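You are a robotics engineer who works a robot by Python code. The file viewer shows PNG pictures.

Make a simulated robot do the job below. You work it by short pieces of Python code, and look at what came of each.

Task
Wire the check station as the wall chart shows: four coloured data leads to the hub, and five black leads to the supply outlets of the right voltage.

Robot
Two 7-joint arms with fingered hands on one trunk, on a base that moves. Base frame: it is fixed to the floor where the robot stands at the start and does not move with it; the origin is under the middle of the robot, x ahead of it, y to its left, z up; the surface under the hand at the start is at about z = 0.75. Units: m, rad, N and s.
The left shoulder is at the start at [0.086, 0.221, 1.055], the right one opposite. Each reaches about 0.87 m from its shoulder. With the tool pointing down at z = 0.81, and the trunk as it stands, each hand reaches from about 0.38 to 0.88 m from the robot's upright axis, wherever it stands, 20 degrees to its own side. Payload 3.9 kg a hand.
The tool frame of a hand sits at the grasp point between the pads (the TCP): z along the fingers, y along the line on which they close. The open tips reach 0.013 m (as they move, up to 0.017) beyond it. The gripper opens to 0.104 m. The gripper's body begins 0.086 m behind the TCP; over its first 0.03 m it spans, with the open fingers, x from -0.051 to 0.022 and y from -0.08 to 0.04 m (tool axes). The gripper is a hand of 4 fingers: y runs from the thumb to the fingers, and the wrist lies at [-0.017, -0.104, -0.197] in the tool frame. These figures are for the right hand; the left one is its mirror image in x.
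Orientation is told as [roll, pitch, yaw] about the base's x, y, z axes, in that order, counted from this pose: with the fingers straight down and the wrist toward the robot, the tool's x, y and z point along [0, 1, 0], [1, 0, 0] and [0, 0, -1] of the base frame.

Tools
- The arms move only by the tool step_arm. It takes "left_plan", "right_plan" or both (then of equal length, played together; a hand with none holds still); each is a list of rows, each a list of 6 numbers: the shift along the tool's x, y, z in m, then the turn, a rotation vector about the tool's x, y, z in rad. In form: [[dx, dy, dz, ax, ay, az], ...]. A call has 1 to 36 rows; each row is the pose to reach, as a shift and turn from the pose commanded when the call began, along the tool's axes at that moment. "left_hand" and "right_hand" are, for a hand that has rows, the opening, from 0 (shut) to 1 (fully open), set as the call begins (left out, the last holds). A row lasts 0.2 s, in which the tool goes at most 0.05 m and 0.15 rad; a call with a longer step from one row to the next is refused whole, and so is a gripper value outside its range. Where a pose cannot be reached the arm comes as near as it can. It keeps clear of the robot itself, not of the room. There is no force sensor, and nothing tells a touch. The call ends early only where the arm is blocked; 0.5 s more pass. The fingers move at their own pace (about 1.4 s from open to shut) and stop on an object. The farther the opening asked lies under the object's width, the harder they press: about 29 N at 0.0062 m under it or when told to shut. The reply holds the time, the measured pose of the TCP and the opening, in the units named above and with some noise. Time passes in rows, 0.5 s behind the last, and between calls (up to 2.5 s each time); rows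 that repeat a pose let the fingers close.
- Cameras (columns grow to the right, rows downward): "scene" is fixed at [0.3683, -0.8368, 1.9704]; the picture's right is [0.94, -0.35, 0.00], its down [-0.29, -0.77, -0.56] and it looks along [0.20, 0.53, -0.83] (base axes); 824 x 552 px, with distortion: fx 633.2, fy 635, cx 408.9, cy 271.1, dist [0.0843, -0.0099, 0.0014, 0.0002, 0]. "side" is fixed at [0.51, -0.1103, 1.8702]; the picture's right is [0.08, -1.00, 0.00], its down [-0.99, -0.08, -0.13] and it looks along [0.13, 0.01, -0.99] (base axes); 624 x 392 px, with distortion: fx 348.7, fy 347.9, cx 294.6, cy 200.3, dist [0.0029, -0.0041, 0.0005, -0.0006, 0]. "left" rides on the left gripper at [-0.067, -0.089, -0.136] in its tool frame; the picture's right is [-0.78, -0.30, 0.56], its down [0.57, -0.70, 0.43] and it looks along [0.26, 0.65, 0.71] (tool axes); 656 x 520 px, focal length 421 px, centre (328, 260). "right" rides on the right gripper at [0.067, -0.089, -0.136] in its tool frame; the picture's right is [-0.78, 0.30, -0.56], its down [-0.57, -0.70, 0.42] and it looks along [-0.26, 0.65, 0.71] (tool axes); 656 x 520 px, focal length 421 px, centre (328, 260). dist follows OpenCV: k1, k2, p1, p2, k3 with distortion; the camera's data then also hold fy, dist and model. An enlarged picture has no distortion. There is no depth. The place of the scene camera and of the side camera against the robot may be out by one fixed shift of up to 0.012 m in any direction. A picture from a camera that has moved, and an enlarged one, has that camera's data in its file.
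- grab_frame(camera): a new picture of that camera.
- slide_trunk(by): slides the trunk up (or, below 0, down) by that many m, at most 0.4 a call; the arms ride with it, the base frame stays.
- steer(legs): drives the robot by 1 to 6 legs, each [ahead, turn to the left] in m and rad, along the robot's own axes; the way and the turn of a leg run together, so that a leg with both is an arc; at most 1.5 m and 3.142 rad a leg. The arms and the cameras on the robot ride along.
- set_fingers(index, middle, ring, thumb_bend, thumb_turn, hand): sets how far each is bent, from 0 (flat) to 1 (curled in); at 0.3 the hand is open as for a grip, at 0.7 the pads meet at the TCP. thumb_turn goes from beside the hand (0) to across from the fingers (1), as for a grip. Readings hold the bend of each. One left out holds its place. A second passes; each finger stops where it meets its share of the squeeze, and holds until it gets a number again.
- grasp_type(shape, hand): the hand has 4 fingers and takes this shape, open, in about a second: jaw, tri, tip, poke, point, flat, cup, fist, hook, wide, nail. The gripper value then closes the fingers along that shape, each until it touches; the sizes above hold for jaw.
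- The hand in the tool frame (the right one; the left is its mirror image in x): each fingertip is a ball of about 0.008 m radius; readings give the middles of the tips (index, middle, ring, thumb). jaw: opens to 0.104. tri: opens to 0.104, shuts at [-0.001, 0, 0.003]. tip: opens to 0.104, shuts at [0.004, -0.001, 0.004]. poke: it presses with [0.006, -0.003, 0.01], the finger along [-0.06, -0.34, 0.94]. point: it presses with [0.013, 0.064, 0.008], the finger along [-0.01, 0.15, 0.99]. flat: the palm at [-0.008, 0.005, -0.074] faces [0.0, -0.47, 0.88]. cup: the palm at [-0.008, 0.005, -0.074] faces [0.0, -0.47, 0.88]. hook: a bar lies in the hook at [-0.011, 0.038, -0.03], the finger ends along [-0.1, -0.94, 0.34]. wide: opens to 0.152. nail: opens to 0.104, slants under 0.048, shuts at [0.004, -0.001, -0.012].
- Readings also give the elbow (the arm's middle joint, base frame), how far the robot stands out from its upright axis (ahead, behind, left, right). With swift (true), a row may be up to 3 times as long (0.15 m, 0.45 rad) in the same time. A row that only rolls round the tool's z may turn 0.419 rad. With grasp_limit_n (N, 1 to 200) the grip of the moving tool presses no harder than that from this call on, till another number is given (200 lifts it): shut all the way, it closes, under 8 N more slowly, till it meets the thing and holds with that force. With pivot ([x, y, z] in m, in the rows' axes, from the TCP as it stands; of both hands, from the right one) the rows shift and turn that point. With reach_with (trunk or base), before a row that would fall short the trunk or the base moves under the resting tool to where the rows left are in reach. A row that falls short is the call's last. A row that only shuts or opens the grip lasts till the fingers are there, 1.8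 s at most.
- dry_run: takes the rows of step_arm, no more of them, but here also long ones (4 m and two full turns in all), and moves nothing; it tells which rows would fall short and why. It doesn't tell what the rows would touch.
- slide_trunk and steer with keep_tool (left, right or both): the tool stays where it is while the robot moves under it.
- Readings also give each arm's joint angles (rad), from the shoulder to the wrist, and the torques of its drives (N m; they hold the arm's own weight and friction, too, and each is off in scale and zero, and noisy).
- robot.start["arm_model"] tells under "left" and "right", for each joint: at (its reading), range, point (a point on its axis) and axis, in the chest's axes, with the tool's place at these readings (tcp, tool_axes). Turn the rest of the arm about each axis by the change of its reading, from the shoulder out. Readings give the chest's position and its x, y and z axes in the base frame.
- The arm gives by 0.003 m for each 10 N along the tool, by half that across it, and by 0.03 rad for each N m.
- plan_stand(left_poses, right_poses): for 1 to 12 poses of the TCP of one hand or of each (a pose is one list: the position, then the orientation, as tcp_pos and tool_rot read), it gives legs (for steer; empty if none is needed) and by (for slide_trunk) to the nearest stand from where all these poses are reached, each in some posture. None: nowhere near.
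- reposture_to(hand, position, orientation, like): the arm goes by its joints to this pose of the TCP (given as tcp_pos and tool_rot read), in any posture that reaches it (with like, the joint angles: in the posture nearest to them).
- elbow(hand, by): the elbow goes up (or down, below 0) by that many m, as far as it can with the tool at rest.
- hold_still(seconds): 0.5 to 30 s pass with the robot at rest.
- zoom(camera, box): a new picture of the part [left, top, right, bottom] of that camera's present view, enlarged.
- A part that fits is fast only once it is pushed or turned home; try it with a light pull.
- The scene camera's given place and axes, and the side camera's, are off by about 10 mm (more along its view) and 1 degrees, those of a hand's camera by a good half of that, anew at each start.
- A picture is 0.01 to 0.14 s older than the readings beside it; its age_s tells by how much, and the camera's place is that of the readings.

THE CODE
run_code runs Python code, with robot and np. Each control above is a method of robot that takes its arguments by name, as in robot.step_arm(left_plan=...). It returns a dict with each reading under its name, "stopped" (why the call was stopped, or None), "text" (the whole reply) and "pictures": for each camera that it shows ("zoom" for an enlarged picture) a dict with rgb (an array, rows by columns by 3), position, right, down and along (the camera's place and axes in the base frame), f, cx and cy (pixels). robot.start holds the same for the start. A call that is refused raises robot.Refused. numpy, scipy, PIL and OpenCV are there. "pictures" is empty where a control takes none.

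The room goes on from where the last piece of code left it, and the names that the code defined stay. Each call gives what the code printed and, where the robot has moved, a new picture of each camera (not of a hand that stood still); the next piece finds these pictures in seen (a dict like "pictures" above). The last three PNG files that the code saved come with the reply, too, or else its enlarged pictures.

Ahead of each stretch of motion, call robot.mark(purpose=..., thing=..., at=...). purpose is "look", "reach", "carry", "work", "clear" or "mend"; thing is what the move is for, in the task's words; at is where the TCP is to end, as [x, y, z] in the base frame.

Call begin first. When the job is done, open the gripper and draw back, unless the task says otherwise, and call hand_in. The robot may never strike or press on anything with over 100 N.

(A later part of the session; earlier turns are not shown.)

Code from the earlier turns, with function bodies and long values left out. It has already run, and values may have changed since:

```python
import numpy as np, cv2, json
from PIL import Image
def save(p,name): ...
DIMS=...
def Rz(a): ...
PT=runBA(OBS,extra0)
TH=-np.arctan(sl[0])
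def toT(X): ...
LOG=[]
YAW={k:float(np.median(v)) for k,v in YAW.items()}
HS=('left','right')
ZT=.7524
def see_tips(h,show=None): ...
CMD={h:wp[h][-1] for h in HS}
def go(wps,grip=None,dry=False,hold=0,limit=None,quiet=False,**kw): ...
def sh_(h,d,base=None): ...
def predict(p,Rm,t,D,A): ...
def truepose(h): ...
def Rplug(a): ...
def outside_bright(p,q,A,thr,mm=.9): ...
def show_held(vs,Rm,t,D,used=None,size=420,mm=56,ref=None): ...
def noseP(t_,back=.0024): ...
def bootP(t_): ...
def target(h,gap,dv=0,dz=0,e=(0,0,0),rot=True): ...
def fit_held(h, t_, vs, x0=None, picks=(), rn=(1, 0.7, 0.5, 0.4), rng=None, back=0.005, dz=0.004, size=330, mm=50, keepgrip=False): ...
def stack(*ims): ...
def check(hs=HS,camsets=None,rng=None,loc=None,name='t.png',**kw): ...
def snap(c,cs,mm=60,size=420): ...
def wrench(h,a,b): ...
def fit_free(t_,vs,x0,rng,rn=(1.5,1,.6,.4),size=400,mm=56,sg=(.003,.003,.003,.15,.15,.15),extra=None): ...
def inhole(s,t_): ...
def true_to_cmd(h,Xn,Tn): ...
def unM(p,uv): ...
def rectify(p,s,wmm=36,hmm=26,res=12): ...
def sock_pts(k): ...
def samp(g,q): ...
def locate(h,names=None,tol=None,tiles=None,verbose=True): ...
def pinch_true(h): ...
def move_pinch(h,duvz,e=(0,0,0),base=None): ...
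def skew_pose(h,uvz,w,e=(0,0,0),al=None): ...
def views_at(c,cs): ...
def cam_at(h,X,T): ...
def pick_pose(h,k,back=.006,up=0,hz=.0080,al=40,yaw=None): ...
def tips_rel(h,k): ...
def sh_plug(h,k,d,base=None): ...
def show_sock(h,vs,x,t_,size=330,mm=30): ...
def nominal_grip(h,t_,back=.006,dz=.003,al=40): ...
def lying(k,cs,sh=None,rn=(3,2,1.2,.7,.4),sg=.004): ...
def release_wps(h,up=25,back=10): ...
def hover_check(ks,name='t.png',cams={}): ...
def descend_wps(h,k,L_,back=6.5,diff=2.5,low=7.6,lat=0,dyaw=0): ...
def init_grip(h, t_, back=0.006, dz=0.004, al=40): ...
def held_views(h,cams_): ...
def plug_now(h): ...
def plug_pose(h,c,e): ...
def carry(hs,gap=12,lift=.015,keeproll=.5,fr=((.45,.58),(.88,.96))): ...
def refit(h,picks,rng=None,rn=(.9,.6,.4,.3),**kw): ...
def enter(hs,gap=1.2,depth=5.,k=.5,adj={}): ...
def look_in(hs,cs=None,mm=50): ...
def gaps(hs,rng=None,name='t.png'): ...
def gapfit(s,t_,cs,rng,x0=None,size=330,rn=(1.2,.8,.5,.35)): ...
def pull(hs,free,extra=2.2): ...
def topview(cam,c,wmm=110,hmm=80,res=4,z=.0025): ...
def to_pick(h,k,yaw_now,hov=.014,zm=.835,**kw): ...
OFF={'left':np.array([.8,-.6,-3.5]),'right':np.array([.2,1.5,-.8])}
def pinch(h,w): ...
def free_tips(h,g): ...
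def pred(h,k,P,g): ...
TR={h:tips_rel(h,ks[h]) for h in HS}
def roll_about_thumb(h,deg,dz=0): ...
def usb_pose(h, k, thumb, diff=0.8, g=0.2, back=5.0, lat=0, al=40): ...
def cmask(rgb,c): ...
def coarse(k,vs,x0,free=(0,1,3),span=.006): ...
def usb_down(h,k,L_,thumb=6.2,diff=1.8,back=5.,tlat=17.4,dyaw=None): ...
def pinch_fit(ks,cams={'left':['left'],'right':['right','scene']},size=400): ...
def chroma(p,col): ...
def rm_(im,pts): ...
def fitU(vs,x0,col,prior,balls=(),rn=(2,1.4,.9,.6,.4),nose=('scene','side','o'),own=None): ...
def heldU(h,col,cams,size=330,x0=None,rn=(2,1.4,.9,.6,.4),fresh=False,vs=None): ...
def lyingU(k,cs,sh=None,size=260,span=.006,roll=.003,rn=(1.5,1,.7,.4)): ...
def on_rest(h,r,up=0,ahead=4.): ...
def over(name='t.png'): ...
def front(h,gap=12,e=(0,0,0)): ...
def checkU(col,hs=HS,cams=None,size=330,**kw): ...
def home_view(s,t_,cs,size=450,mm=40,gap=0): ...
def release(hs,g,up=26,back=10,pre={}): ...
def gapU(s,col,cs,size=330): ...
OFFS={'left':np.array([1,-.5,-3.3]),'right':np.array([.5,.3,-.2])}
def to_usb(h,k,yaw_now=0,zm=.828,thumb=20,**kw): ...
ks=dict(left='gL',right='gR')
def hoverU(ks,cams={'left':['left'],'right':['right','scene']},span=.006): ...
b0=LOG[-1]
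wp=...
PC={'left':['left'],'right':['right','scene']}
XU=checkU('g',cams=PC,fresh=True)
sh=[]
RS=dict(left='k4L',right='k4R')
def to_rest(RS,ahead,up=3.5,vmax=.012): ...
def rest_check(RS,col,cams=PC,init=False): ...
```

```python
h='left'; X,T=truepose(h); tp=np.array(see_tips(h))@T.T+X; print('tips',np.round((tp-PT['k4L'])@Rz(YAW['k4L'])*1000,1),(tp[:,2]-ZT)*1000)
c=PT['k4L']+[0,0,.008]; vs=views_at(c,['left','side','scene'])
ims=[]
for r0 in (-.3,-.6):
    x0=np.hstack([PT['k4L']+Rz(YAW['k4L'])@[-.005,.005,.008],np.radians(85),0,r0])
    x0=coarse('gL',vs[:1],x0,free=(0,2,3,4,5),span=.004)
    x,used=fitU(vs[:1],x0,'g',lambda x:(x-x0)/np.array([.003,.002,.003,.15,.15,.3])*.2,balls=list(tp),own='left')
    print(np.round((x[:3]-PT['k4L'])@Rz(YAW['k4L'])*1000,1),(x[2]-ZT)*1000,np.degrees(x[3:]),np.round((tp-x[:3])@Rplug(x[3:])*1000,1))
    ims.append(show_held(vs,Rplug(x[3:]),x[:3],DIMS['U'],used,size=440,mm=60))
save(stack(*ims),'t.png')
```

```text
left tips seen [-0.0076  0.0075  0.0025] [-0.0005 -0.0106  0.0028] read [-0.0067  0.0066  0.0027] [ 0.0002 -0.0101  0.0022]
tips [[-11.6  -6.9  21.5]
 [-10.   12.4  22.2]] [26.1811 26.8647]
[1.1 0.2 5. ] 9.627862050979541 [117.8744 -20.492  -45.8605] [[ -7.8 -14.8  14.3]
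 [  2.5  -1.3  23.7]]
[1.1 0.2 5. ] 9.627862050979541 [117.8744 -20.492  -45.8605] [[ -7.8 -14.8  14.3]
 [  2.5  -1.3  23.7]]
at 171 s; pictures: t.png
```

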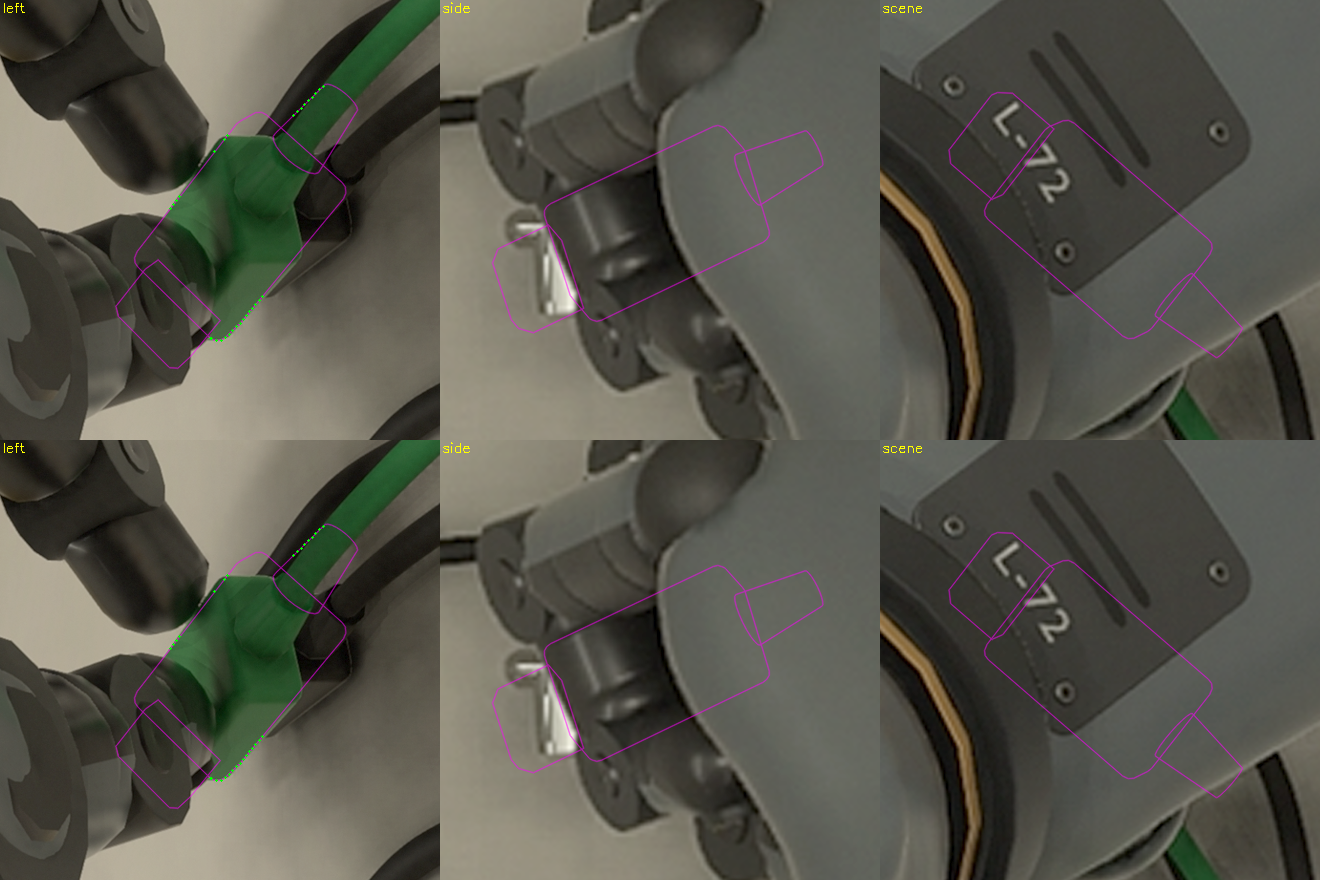

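```python
ims=[]
for lat,zz,r0 in ((.006,.0155,0),(.005,.015,-.15)):
    p=PT['k4L']+Rz(YAW['k4L'])@[-.004,lat,0]; p[2]=ZT+zz; x0=np.hstack([p,np.radians(92),0,r0])
    x,used=fitU(vs[:1],x0,'g',lambda x:(x-x0)/np.array([.003,.0015,.003,.15,.1,.2])*.2,balls=list(tp),own='left',rn=(3,2,1.4,.9,.6,.4))
    print(np.round((x[:3]-PT['k4L'])@Rz(YAW['k4L'])*1000,1),(x[2]-ZT)*1000,np.degrees(x[3:]),np.round((tp-x[:3])@Rplug(x[3:])*1000,1))
    ims.append(np.hstack([show_held(vs[:2],Rplug(x[3:]),x[:3],DIMS['U'],used,size=440,mm=60),show_held(vs[:1],Rplug([YAW['k4L']-TH,0,0]),np.hstack([PT['k4L'][:2],ZT+.0056]),DIMS['B'],size=440,mm=60)]))
save(stack(*ims),'t.png')
```

```text
[-2.4  3.7  8.7] 13.3785833150033 [96.3961 -2.3747 -3.7247] [[-10.  -10.1  12.6]
 [ -5.9   8.8  14.3]]
[-4.4  4.4  9.6] 14.268783117940554 [94.6874 -0.6238 -1.7225] [[ -8.2 -10.9  11.7]
 [ -4.6   8.1  12.9]]
at 171 s; pictures: t.png
```

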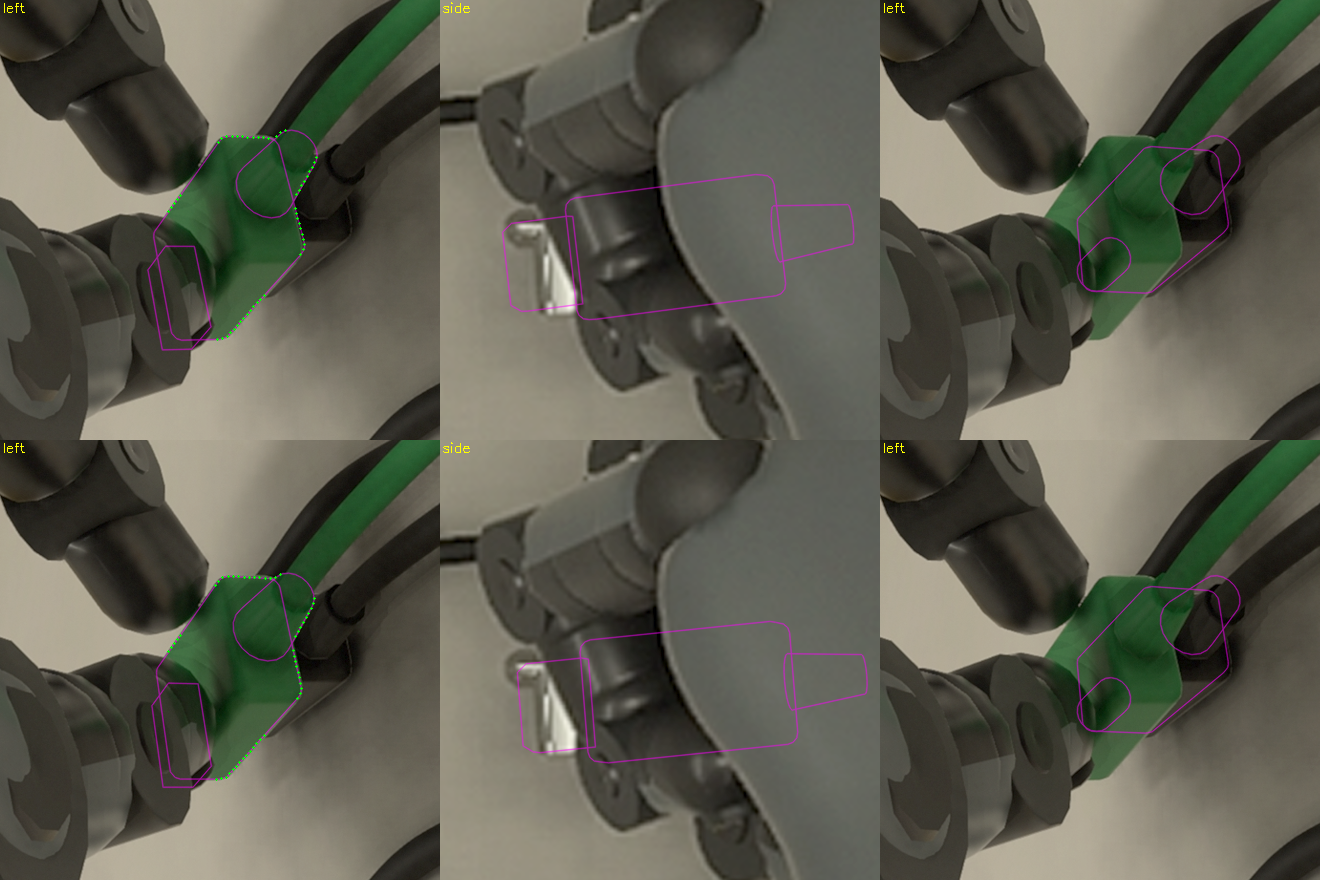

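```python
go({'left':[sh_('left',[0,0,3]),sh_plug('left','k4L',[-2,2,3])],'right':[sh_('right',[0,0,-1.5]),sh_('right',[0,0,-2.8])]},grip={'left':.22},vmax=.004,hold=1)
for h in HS: locate(h,verbose=False)
h='left'; X,T=truepose(h); tp=np.array(see_tips(h))@T.T+X
p=PT['k4L']+Rz(YAW['k4L'])@[-.007,.005,0]; p[2]=ZT+.01555; x0=np.hstack([p,np.radians(93),0,0]); vs=views_at(p,['left','side'])
x,used=fitU(vs[:1],x0,'g',lambda x:(x-x0)/np.array([.003,.002,.0005,.15,.1,.2])*.2,balls=list(tp),own='left',rn=(3,2,1.4,.9,.6,.4))
print(np.round((x[:3]-PT['k4L'])@Rz(YAW['k4L'])*1000,1),(x[2]-ZT)*1000,np.degrees(x[3:]),np.round((tp-x[:3])@Rplug(x[3:])*1000,1)); XL=x
a=show_held(vs,Rplug(x[3:]),x[:3],DIMS['U'],used,size=400,mm=60)
rest_check({'right':'k4R'},'g'); save(stack(a,np.array(Image.open('t.png'))),'t.png')
```

```text
left 2 rows; cam-cmd [-0.8  0.1 -2.9] tcp-cmd [ 0.4  1.5 -3.2] deg [-0.38  0.22  0.4 ] w 0.021 tips [-0.0079, 0.0179, 0.0039] [-0.0003, -0.0203, 0.0034]
right 2 rows; cam-cmd [ 0.2  0.7 -1.7] tcp-cmd [ 1.3  1.2 -0.6] deg [ 0.01 -0.08 -0.21] w 0.0119 tips [0.0077, 0.0126, 0.0044] [-0.002, -0.0153, 0.0026]
left tips seen [-0.0085  0.0184  0.0038] [-0.0005 -0.0202  0.0035] read [-0.0079  0.0179  0.0039] [-0.0003 -0.0203  0.0034]
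[-6.   4.9 10.3] 14.97836464585367 [98.7506 -3.1825  0.7521] [[ -7.2 -19.3  14.6]
 [ -2.9  19.8  11.7]]
right nose-socket [-242.29 -528.48  -24.15] ypr [-92.8  -0.8   2.4] tips in plug [[-9.3, 14.8, 3.9], [-8.6, -14.6, 6.4]] n [35, 67]
right on rest (fwd,left) [-0.3  0.1] above -0.0 F [-4.5  1.  -0. ]
at 172 s; pictures: scene, left, side, t.png
```

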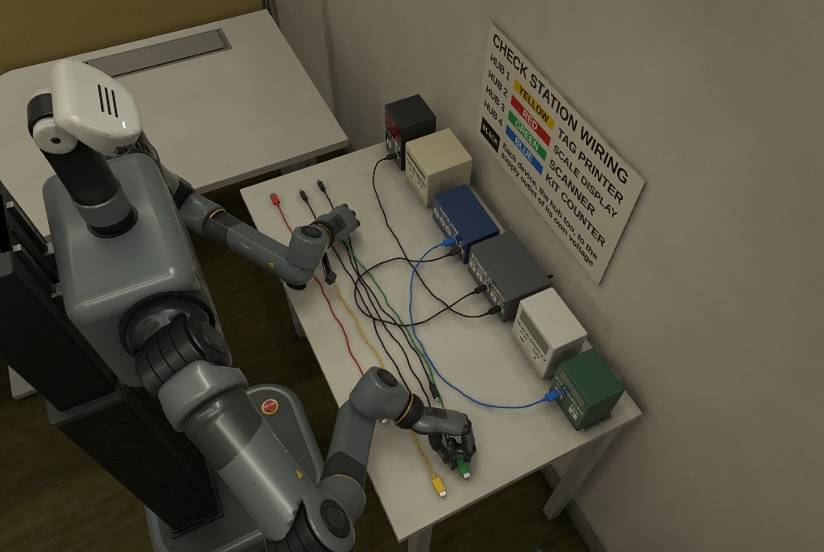

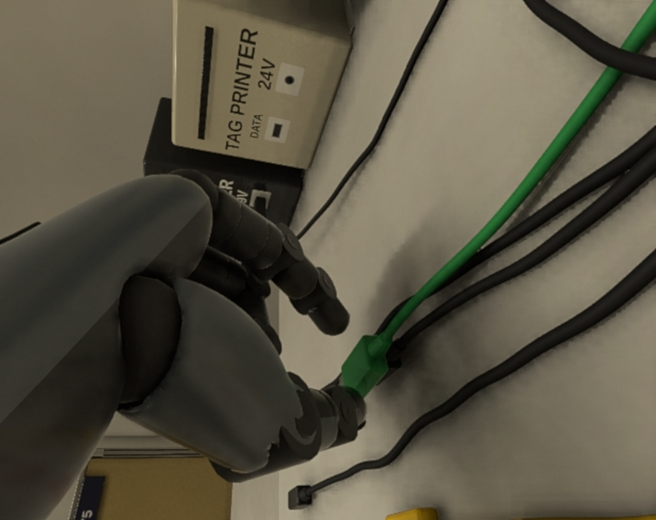

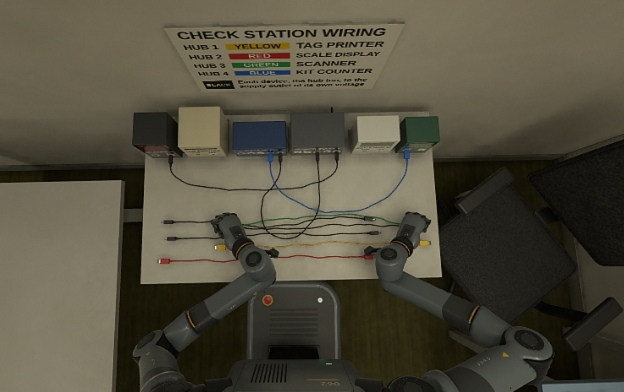

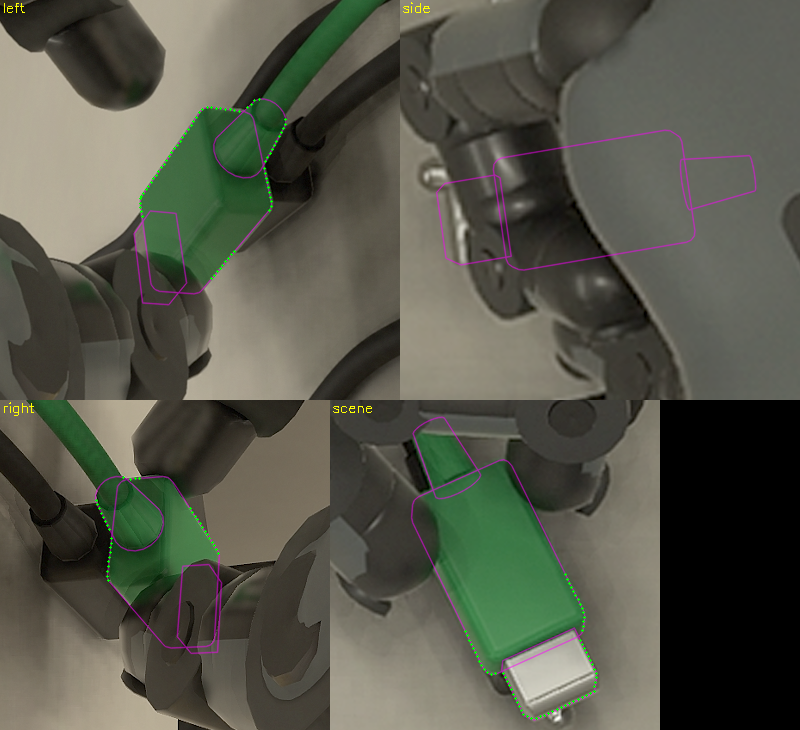

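```python
PT['gL']=XL[:3]+Rz(TH+XL[3])@[-.0015,0,.0005]; YAW['gL']=TH+XL[3]
L_=(tp-PT['gL'])@Rz(YAW['gL'])*1000; L_[:,2]=(tp[:,2]-ZT)*1000; print(L_)
wl=usb_down('left','gL',L_,thumb=15.3,diff=2.4,back=6,tlat=19.3,dyaw=6.5); wl[0]=sh_('left',[0,0,7],wl[1])
go({'left':wl,'right':[sh_('right',[0,0,-1]),sh_('right',[0,0,-4.3])]},vmax=.006,limit=2)
for h in HS: locate(h,verbose=False)
h='left'; X,T=truepose(h); tp=np.array(see_tips(h))@T.T+X
x0=np.hstack([PT['gL'],XL[3:]]); vs=views_at(PT['gL'],['left'])
x,used=fitU(vs,x0,'g',lambda x:(x-x0)/np.array([.002,.002,.0005,.15,.1,.2])*.2,balls=list(tp),own='left',rn=(2,1.4,.9,.6,.4))
print(np.round((x[:3]-PT['k4L'])@Rz(YAW['k4L'])*1000,1),(x[2]-ZT)*1000,np.degrees(x[3:]),np.round((tp-x[:3])@Rplug(x[3:])*1000,1)); XL=x
a=show_held(vs,Rplug(x[3:]),x[:3],DIMS['U'],used,size=330,mm=50)
rest_check({'right':'k4R'},'g',init=True); save(np.hstack([a,np.array(Image.open('t.png'))]),'t.png')
```

```text
[[ -6.4528 -19.5075  28.86  ]
 [ -2.0454  19.6345  26.7613]]
left dyaw 6.5 roll -0.4 move [ -4.8  -0.3 -11.5]
left 3 rows; cam-cmd [ 1.5  0.8 -3.3] tcp-cmd [ 0.7 -0.1 -5.3] deg [-0.27  0.08  0.  ] w 0.0211 tips [-0.0079, 0.0179, 0.0039] [-0.0003, -0.0203, 0.0034]
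right 3 rows; cam-cmd [ 0.1  0.3 -2.4] tcp-cmd [ 1.7 -0.2 -2.2] deg [-0.04 -0.2  -0.16] w 0.0103 tips [0.0077, 0.0106, 0.0037] [-0.002, -0.0153, 0.0026]
left tips seen [-0.0085  0.0185  0.0038] [-0.0002 -0.0198  0.0031] read [-0.0079  0.0179  0.0039] [-0.0003 -0.0203  0.0034]
[-6.5  5.3 10.8] 15.411070723862498 [100.199   -4.3325   0.7111] [[ -8.  -21.5   2.9]
 [ -6.8  17.6   0.3]]
right nose-socket [-242.26 -528.85  -24.91] ypr [-91.9  -0.5  -1.1] tips in plug [[-9.5, 13.3, -0.2], [-8.4, -14.3, 0.3]] n [34, 67]
right on rest (fwd,left) [ 0.  -0.2] above -0.7 F [-4.   0.9 -0.4]
at 173 s; pictures: scene, right, left, side, t.png
```

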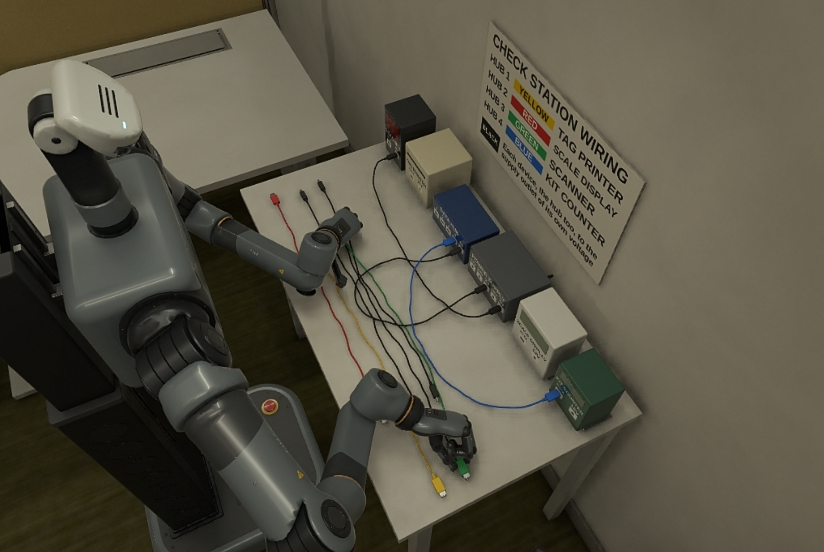

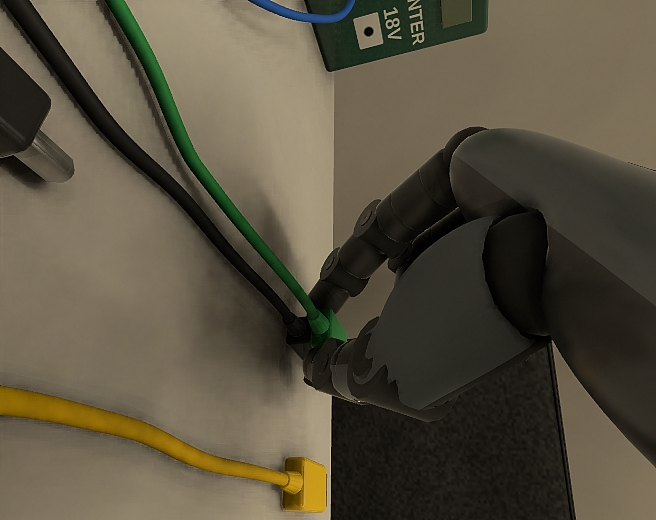

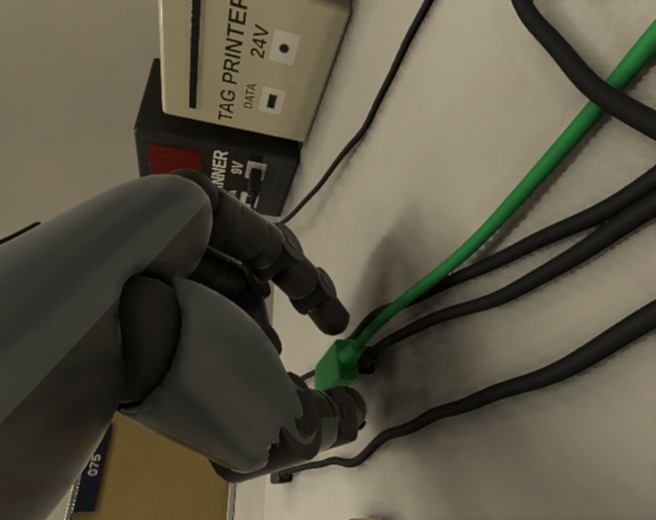

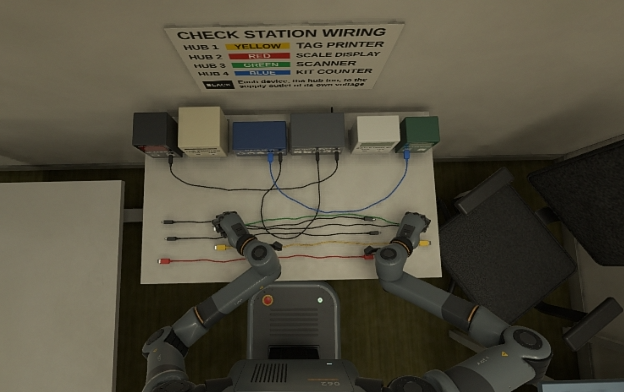

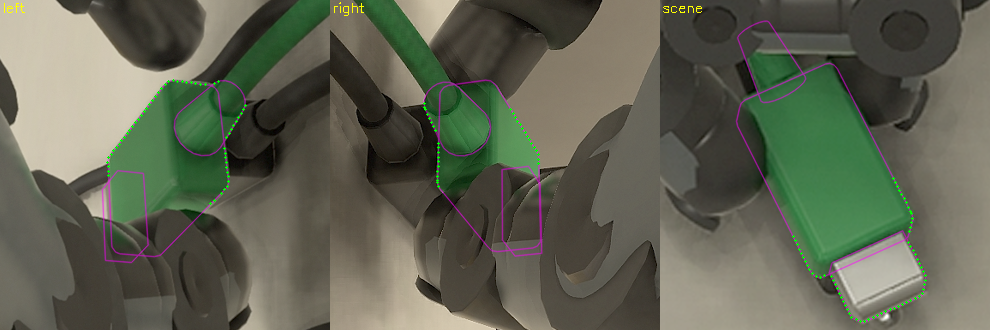

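```python
go({'left':[sh_('left',[0,0,-.4])],'right':[sh_('right',[0,0,.6])]},grip={'left':0},limit=22,hold=2)
for h in HS: locate(h,verbose=False)
X,T=truepose('left'); tp=np.array(see_tips('left'))@T.T+X; x0=XL.copy(); x0[:3]+=Rplug(XL[3:])@[0,((tp.mean(0)-XL[:3])@Rplug(XL[3:]))[1],0]
xl,i1=heldU('left','g',['left'],x0=x0); xr,i2=heldU('right','g',['right','scene']); save(np.hstack([i1,i2]),'t.png')
```

```text
left 2 rows; cam-cmd [ 1.1  1.1 -2.6] tcp-cmd [ 0.8  0.8 -4. ] deg [-0.26  0.    0.03] w 0.0102 tips [-0.0082, 0.0121, 0.0036] [0.0028, -0.0127, 0.0022]
right 2 rows; cam-cmd [-1.3 -0.2 -3. ] tcp-cmd [ 1.2 -0.6 -2.6] deg [ 0.03 -0.06 -0.2 ] w 0.0074 tips [0.008, 0.0101, 0.0037] [-0.0031, -0.013, 0.003]
left tips seen [-0.008   0.0122  0.0034] [ 0.003  -0.0138  0.0027] read [-0.0082  0.0121  0.0036] [ 0.0028 -0.0127  0.0022]
left nose-socket [-229.74 -178.6   -22.79] ypr [87.3 -1.5  8.7] tips in plug [[-6.8, -12.7, 1.3], [-8.2, 14.4, 0.1]] n [32]
right nose-socket [-240.35 -530.1   -23.97] ypr [-88.4  -0.6  -7.4] tips in plug [[-10.1, 12.3, 0.6], [-8.7, -13.3, -0.5]] n [26, 67]
at 175 s; pictures: scene, right, left, side, t.png
```

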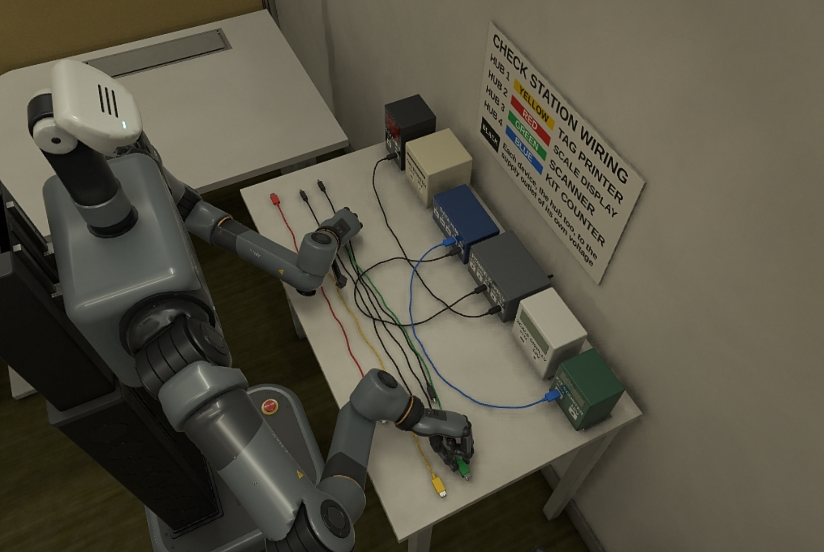

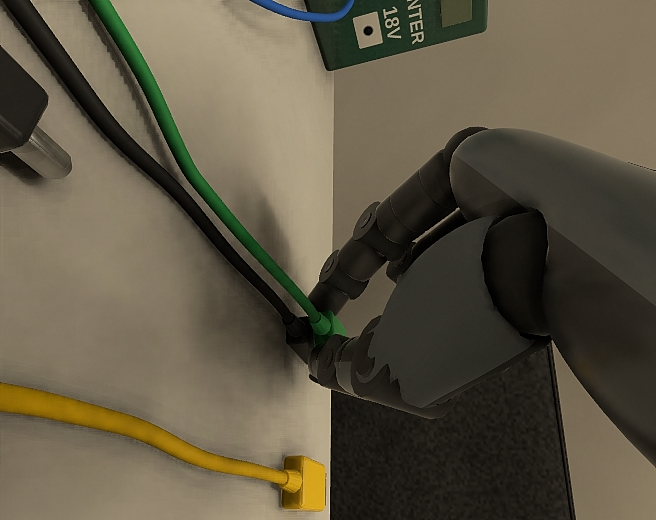

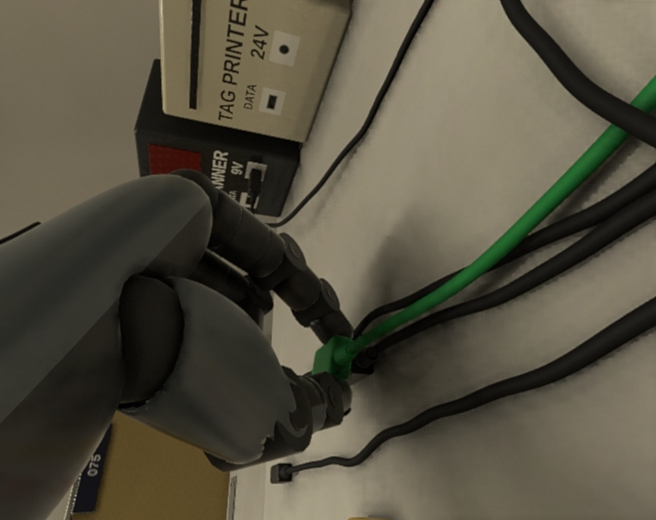

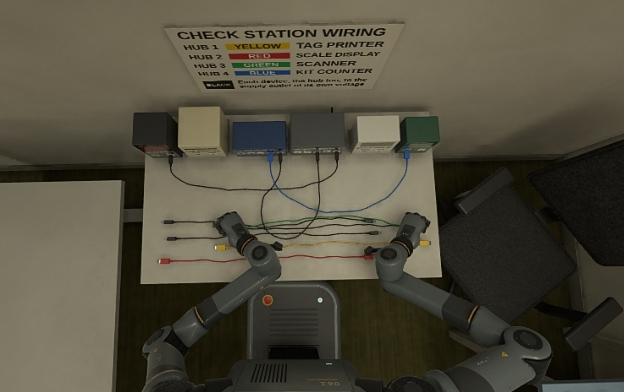

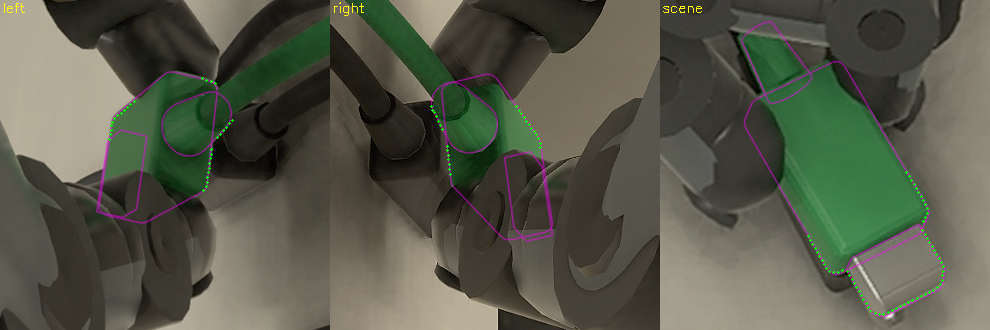

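```python
def draw_back(vs_,u=.49,z=.070,vmax=.025,y=85):
    wp={}
    for h,v in vs_.items():
        c,e=plug_now(h); s=1 if h=='left' else -1; e1=np.array([s*y,0,e[2]*.5])
        wp[h]=[plug_pose(h,[c[0]-.006,c[1]+(v-c[1])*.1-s*.002,ZT+.045],(e+e1)/2),plug_pose(h,[(c[0]+u)/2,c[1]+(v-c[1])*.5-s*.002,ZT+z-.002],e1),plug_pose(h,[u,v,ZT+z],e1)]
    return wp
wp=draw_back({'left':.125,'right':-.509})
robot.mark(purpose='carry',thing='green data lead, out from under the black loop',at=wp['left'][-1][0].tolist())
go(wp,vmax=.025); XU=checkU('g',cams=PC); over('a.png')
```

```text
left 7 rows; cam-cmd [ 0.8 -2.1 -3.2] tcp-cmd [-0.7 -0.5 -5.2] deg [-0.14  0.16 -0.05] w 0.0097 tips [-0.0082, 0.0121, 0.0036] [-0.0013, -0.0145, 0.0028]
right 7 rows; cam-cmd [ 1.4  0.2 -0.4] tcp-cmd [ 0.3 -1.8 -1.7] deg [-0.1  -0.49 -0.1 ] w 0.0096 tips [0.0076, 0.0098, 0.0039] [-0.0024, -0.0141, 0.0021]
left nose-socket [-313.04 -125.19   27.03] ypr [93.   1.6 -5.1] tips in plug [[-7.0, -12.2, 0.8], [-7.8, 15.2, 0.9]] n [33]
right nose-socket [-309.72 -473.27   27.57] ypr [-85.1   0.9   9.5] tips in plug [[-12.8, 12.8, -1.3], [-13.2, -12.8, 3.3]] n [24, 76]
at 177 s; pictures: scene, right, left, side, t.png, a.png
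```

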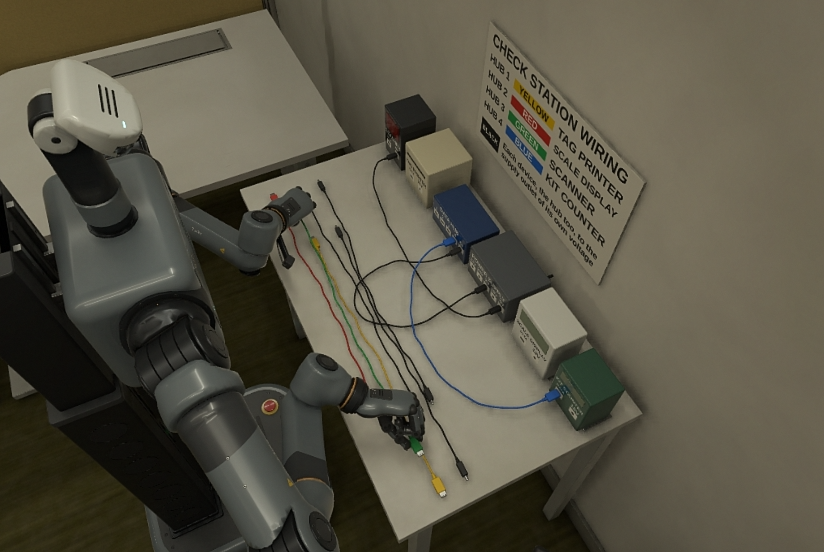

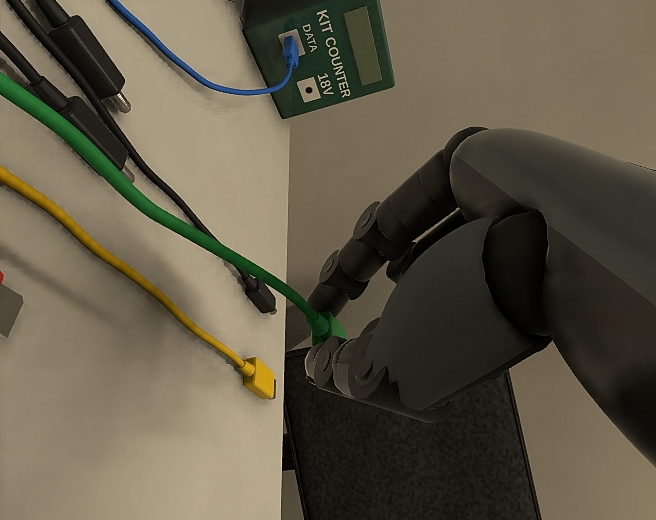

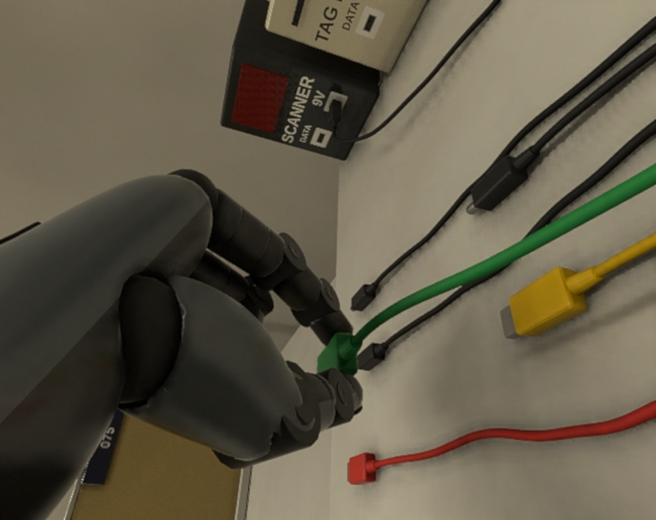

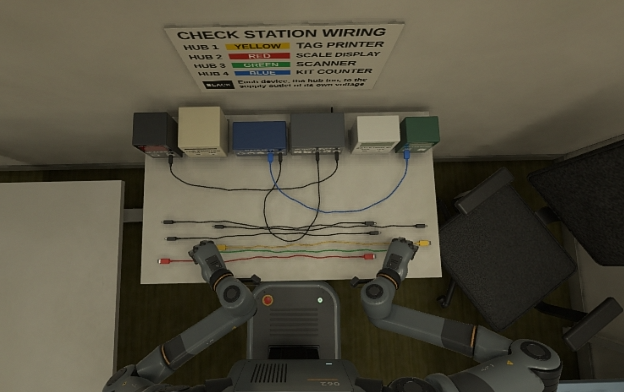

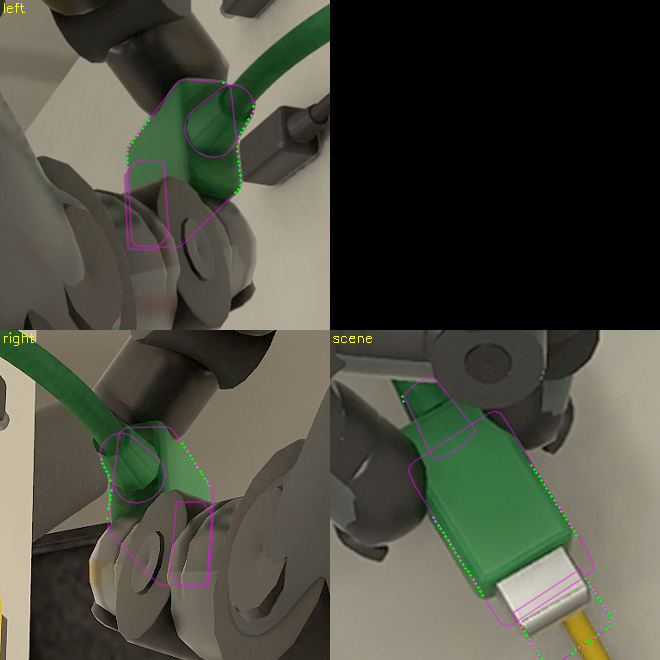

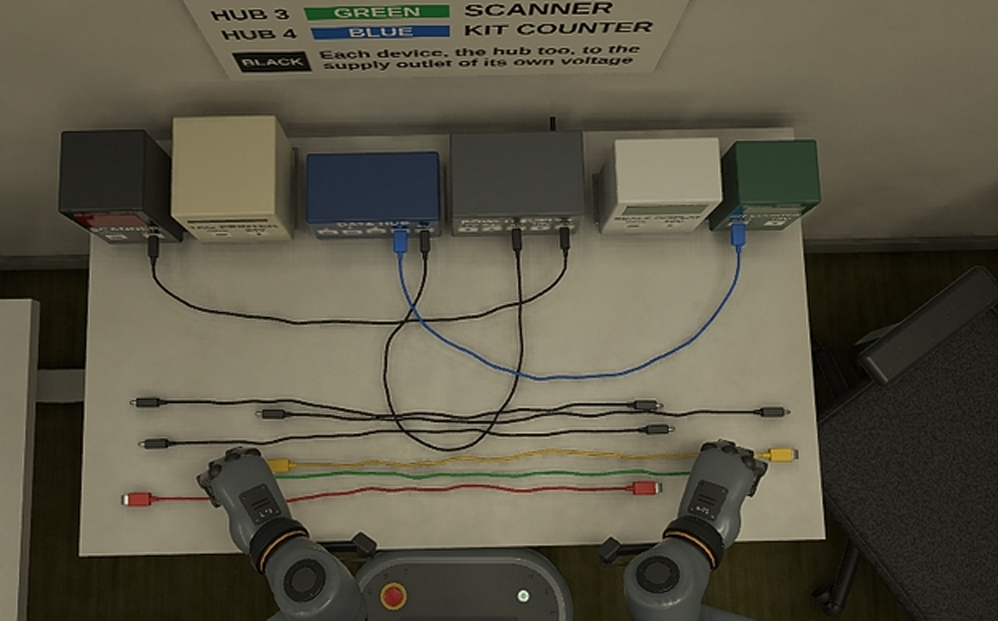

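```python
locate('right')
X,T=truepose('right'); tp=np.array(see_tips('right'))@T.T+X
e=np.radians([-86,0,0]); x0=np.hstack([tp.mean(0)+Rplug(e)@[.009,0,0],e])
xr,i2=heldU('right','g',['right','scene'],x0=x0,rn=(1.2,.9,.6,.4),size=450); save(i2,'t.png')
```

```text
right located kcD:35/0.05 kcP:76/0.05 shift [-0.64 -1.68 -0.95] mrad [-1.2 -0.3 -0. ]
right tips seen [0.0073 0.0087 0.0046] [-0.0024 -0.015   0.0026] read [0.0076 0.0098 0.0039] [-0.0024 -0.0141  0.0021]
right nose-socket [-311.22 -468.62   29.16] ypr [-86.4  -0.2  -0.4] tips in plug [[-8.4, 13.2, -0.0], [-8.1, -12.8, 0.2]] n [27, 90]
at 177 s; pictures: t.png
```

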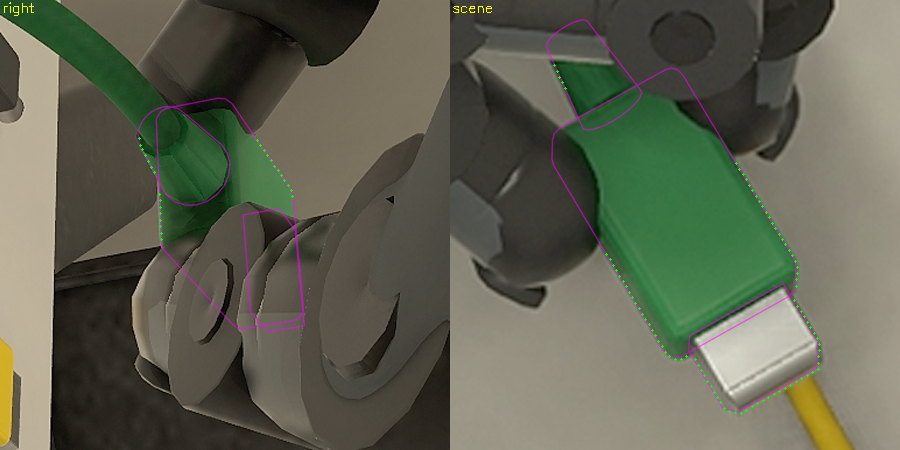

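```python
for h in HS: OFF[h]=OFFS[h].copy()
wp={'left':[plug_pose('left',[.60,.245,ZT+.080],[72,0,0]),plug_pose('left',[.715,.271,ZT+.060],[30,0,0]),plug_pose('left',[.755,.271,ZT+.046],[5,0,0]),front('left',10)],
    'right':[plug_pose('right',[.60,-.378,ZT+.082],[-78,0,0]),plug_pose('right',[.685,-.24,ZT+.072],[-50,0,0]),plug_pose('right',[.742,-.078,ZT+.058],[-10,0,0]),front('right',10)]}
robot.mark(purpose='carry',thing='green data lead to the scanner and hub port 3',at=wp['left'][-1][0].tolist())
go(wp,vmax=.035)
XU=checkU('g',cams={'left':['left','scene','side'],'right':['right','scene','side']},size=400,rn=(2,1.4,.9))
```

```text
left 19 rows; cam-cmd [ 0.1  0.5 -5.3] tcp-cmd [-0.5 -0.8 -5.3] deg [-0.19 -0.09  0.3 ] w 0.0099 tips [-0.0082, 0.0121, 0.0036] [0.0008, -0.0128, 0.0026]
right 19 rows; cam-cmd [-2.6  1.3 -1.6] tcp-cmd [-1.1  0.9 -1.3] deg [-0.19 -0.24  0.29] w 0.0083 tips [0.0084, 0.0096, 0.0038] [-0.0019, -0.013, 0.0018]
left nose-socket [-12.24   0.45   0.82] ypr [-1.9 -0.8  1.1] tips in plug [[-5.7, -12.7, 0.2], [-5.6, 13.8, 1.3]] n [36, 48, 31]
right nose-socket [-12.82   0.79  -3.37] ypr [-5.9  2.2  7.3] tips in plug [[-9.4, 12.0, -1.0], [-6.1, -12.3, 3.2]] n [23, 56, 24]
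at 181 s; pictures: scene, right, left, side, t.png
```

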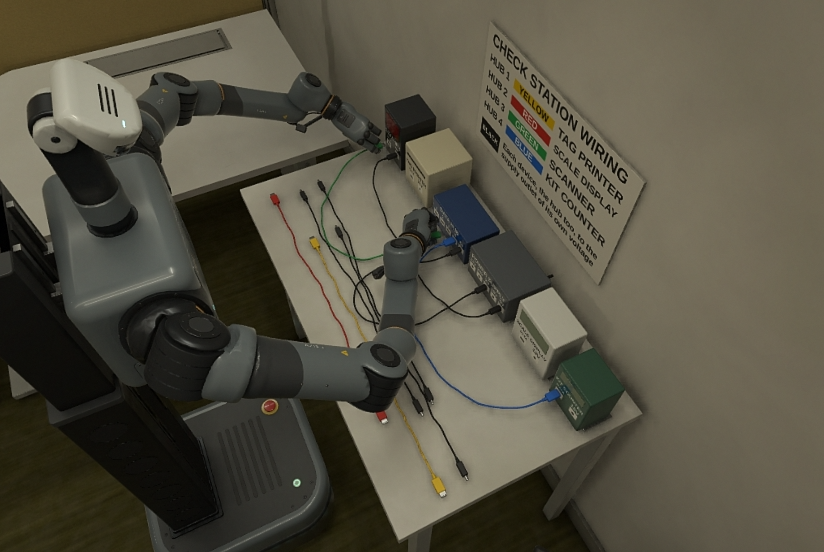

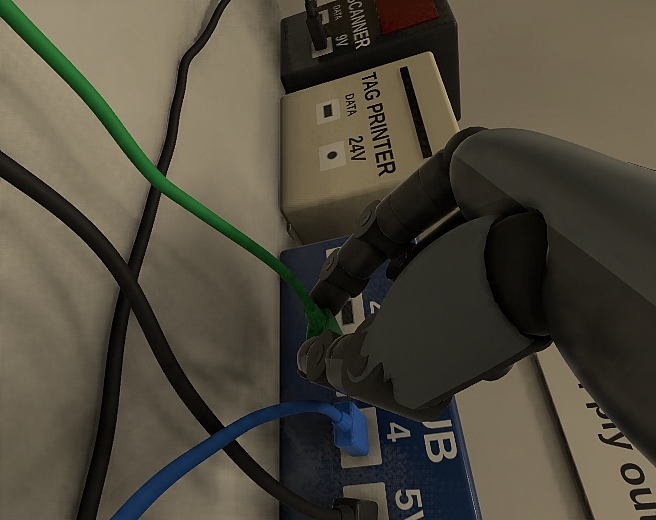

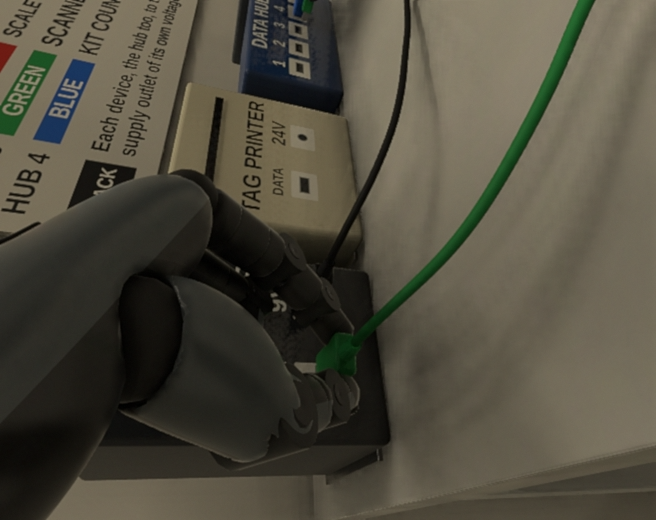

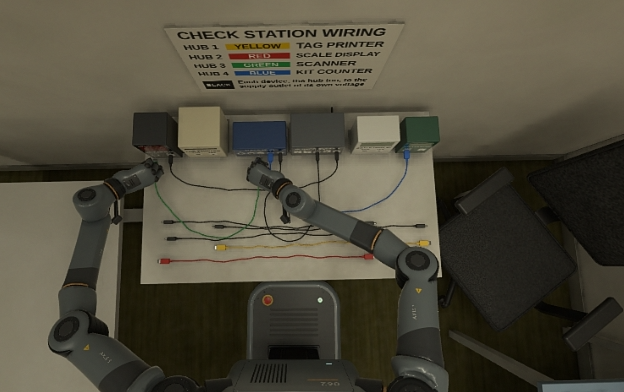

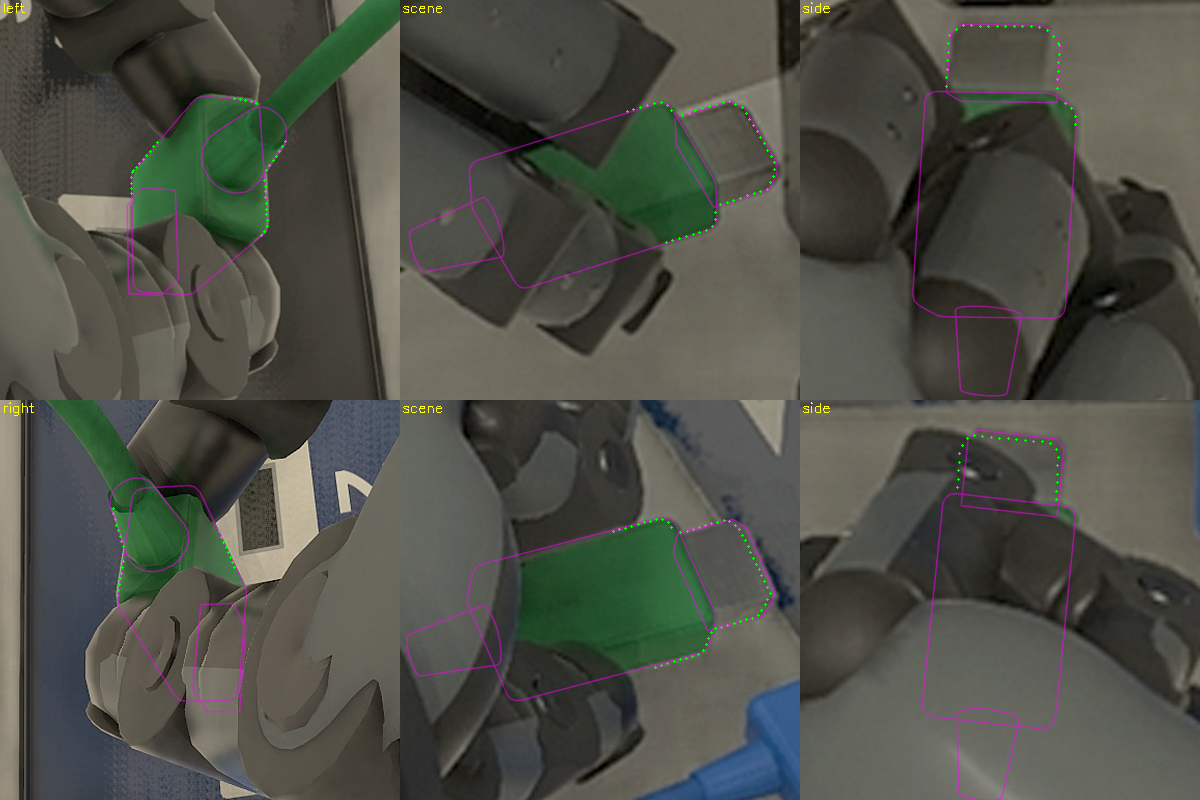

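```python
UC={'left':['left','scene','side'],'right':['right','scene']}
XU=checkU('g',cams=UC,size=500,rn=(1.2,.9,.6,.4))
locate('left'); locate('right')
```

```text
left nose-socket [-12.2    0.48   0.7 ] ypr [-1.8 -0.5  0.6] tips in plug [[-5.7, -12.6, 0.0], [-5.7, 13.8, 1.4]] n [34, 50, 30]
right nose-socket [-12.64   0.23  -3.  ] ypr [-7.6  1.4  6.1] tips in plug [[-10.0, 11.6, -0.6], [-5.9, -12.7, 3.1]] n [29, 56]
left located scD:13/0.18 prD:24/0.05 prP:20/0.11 h1:80/0.05 h2:80/0.04 h3:80/0.06 h4:34/0.07 shift [-0.63  0.37  1.21] mrad [ 1.5 -1.6 -0.7]
right located scD:34/0.03 scP:32/0.05 prD:24/0.02 prP:20/0.07 h2:33/0.03 h4:40/0.06 hP:23/0.05 shift [1.3  1.59 0.42] mrad [0.7 0.7 0.8]
at 181 s; pictures: t.png
```

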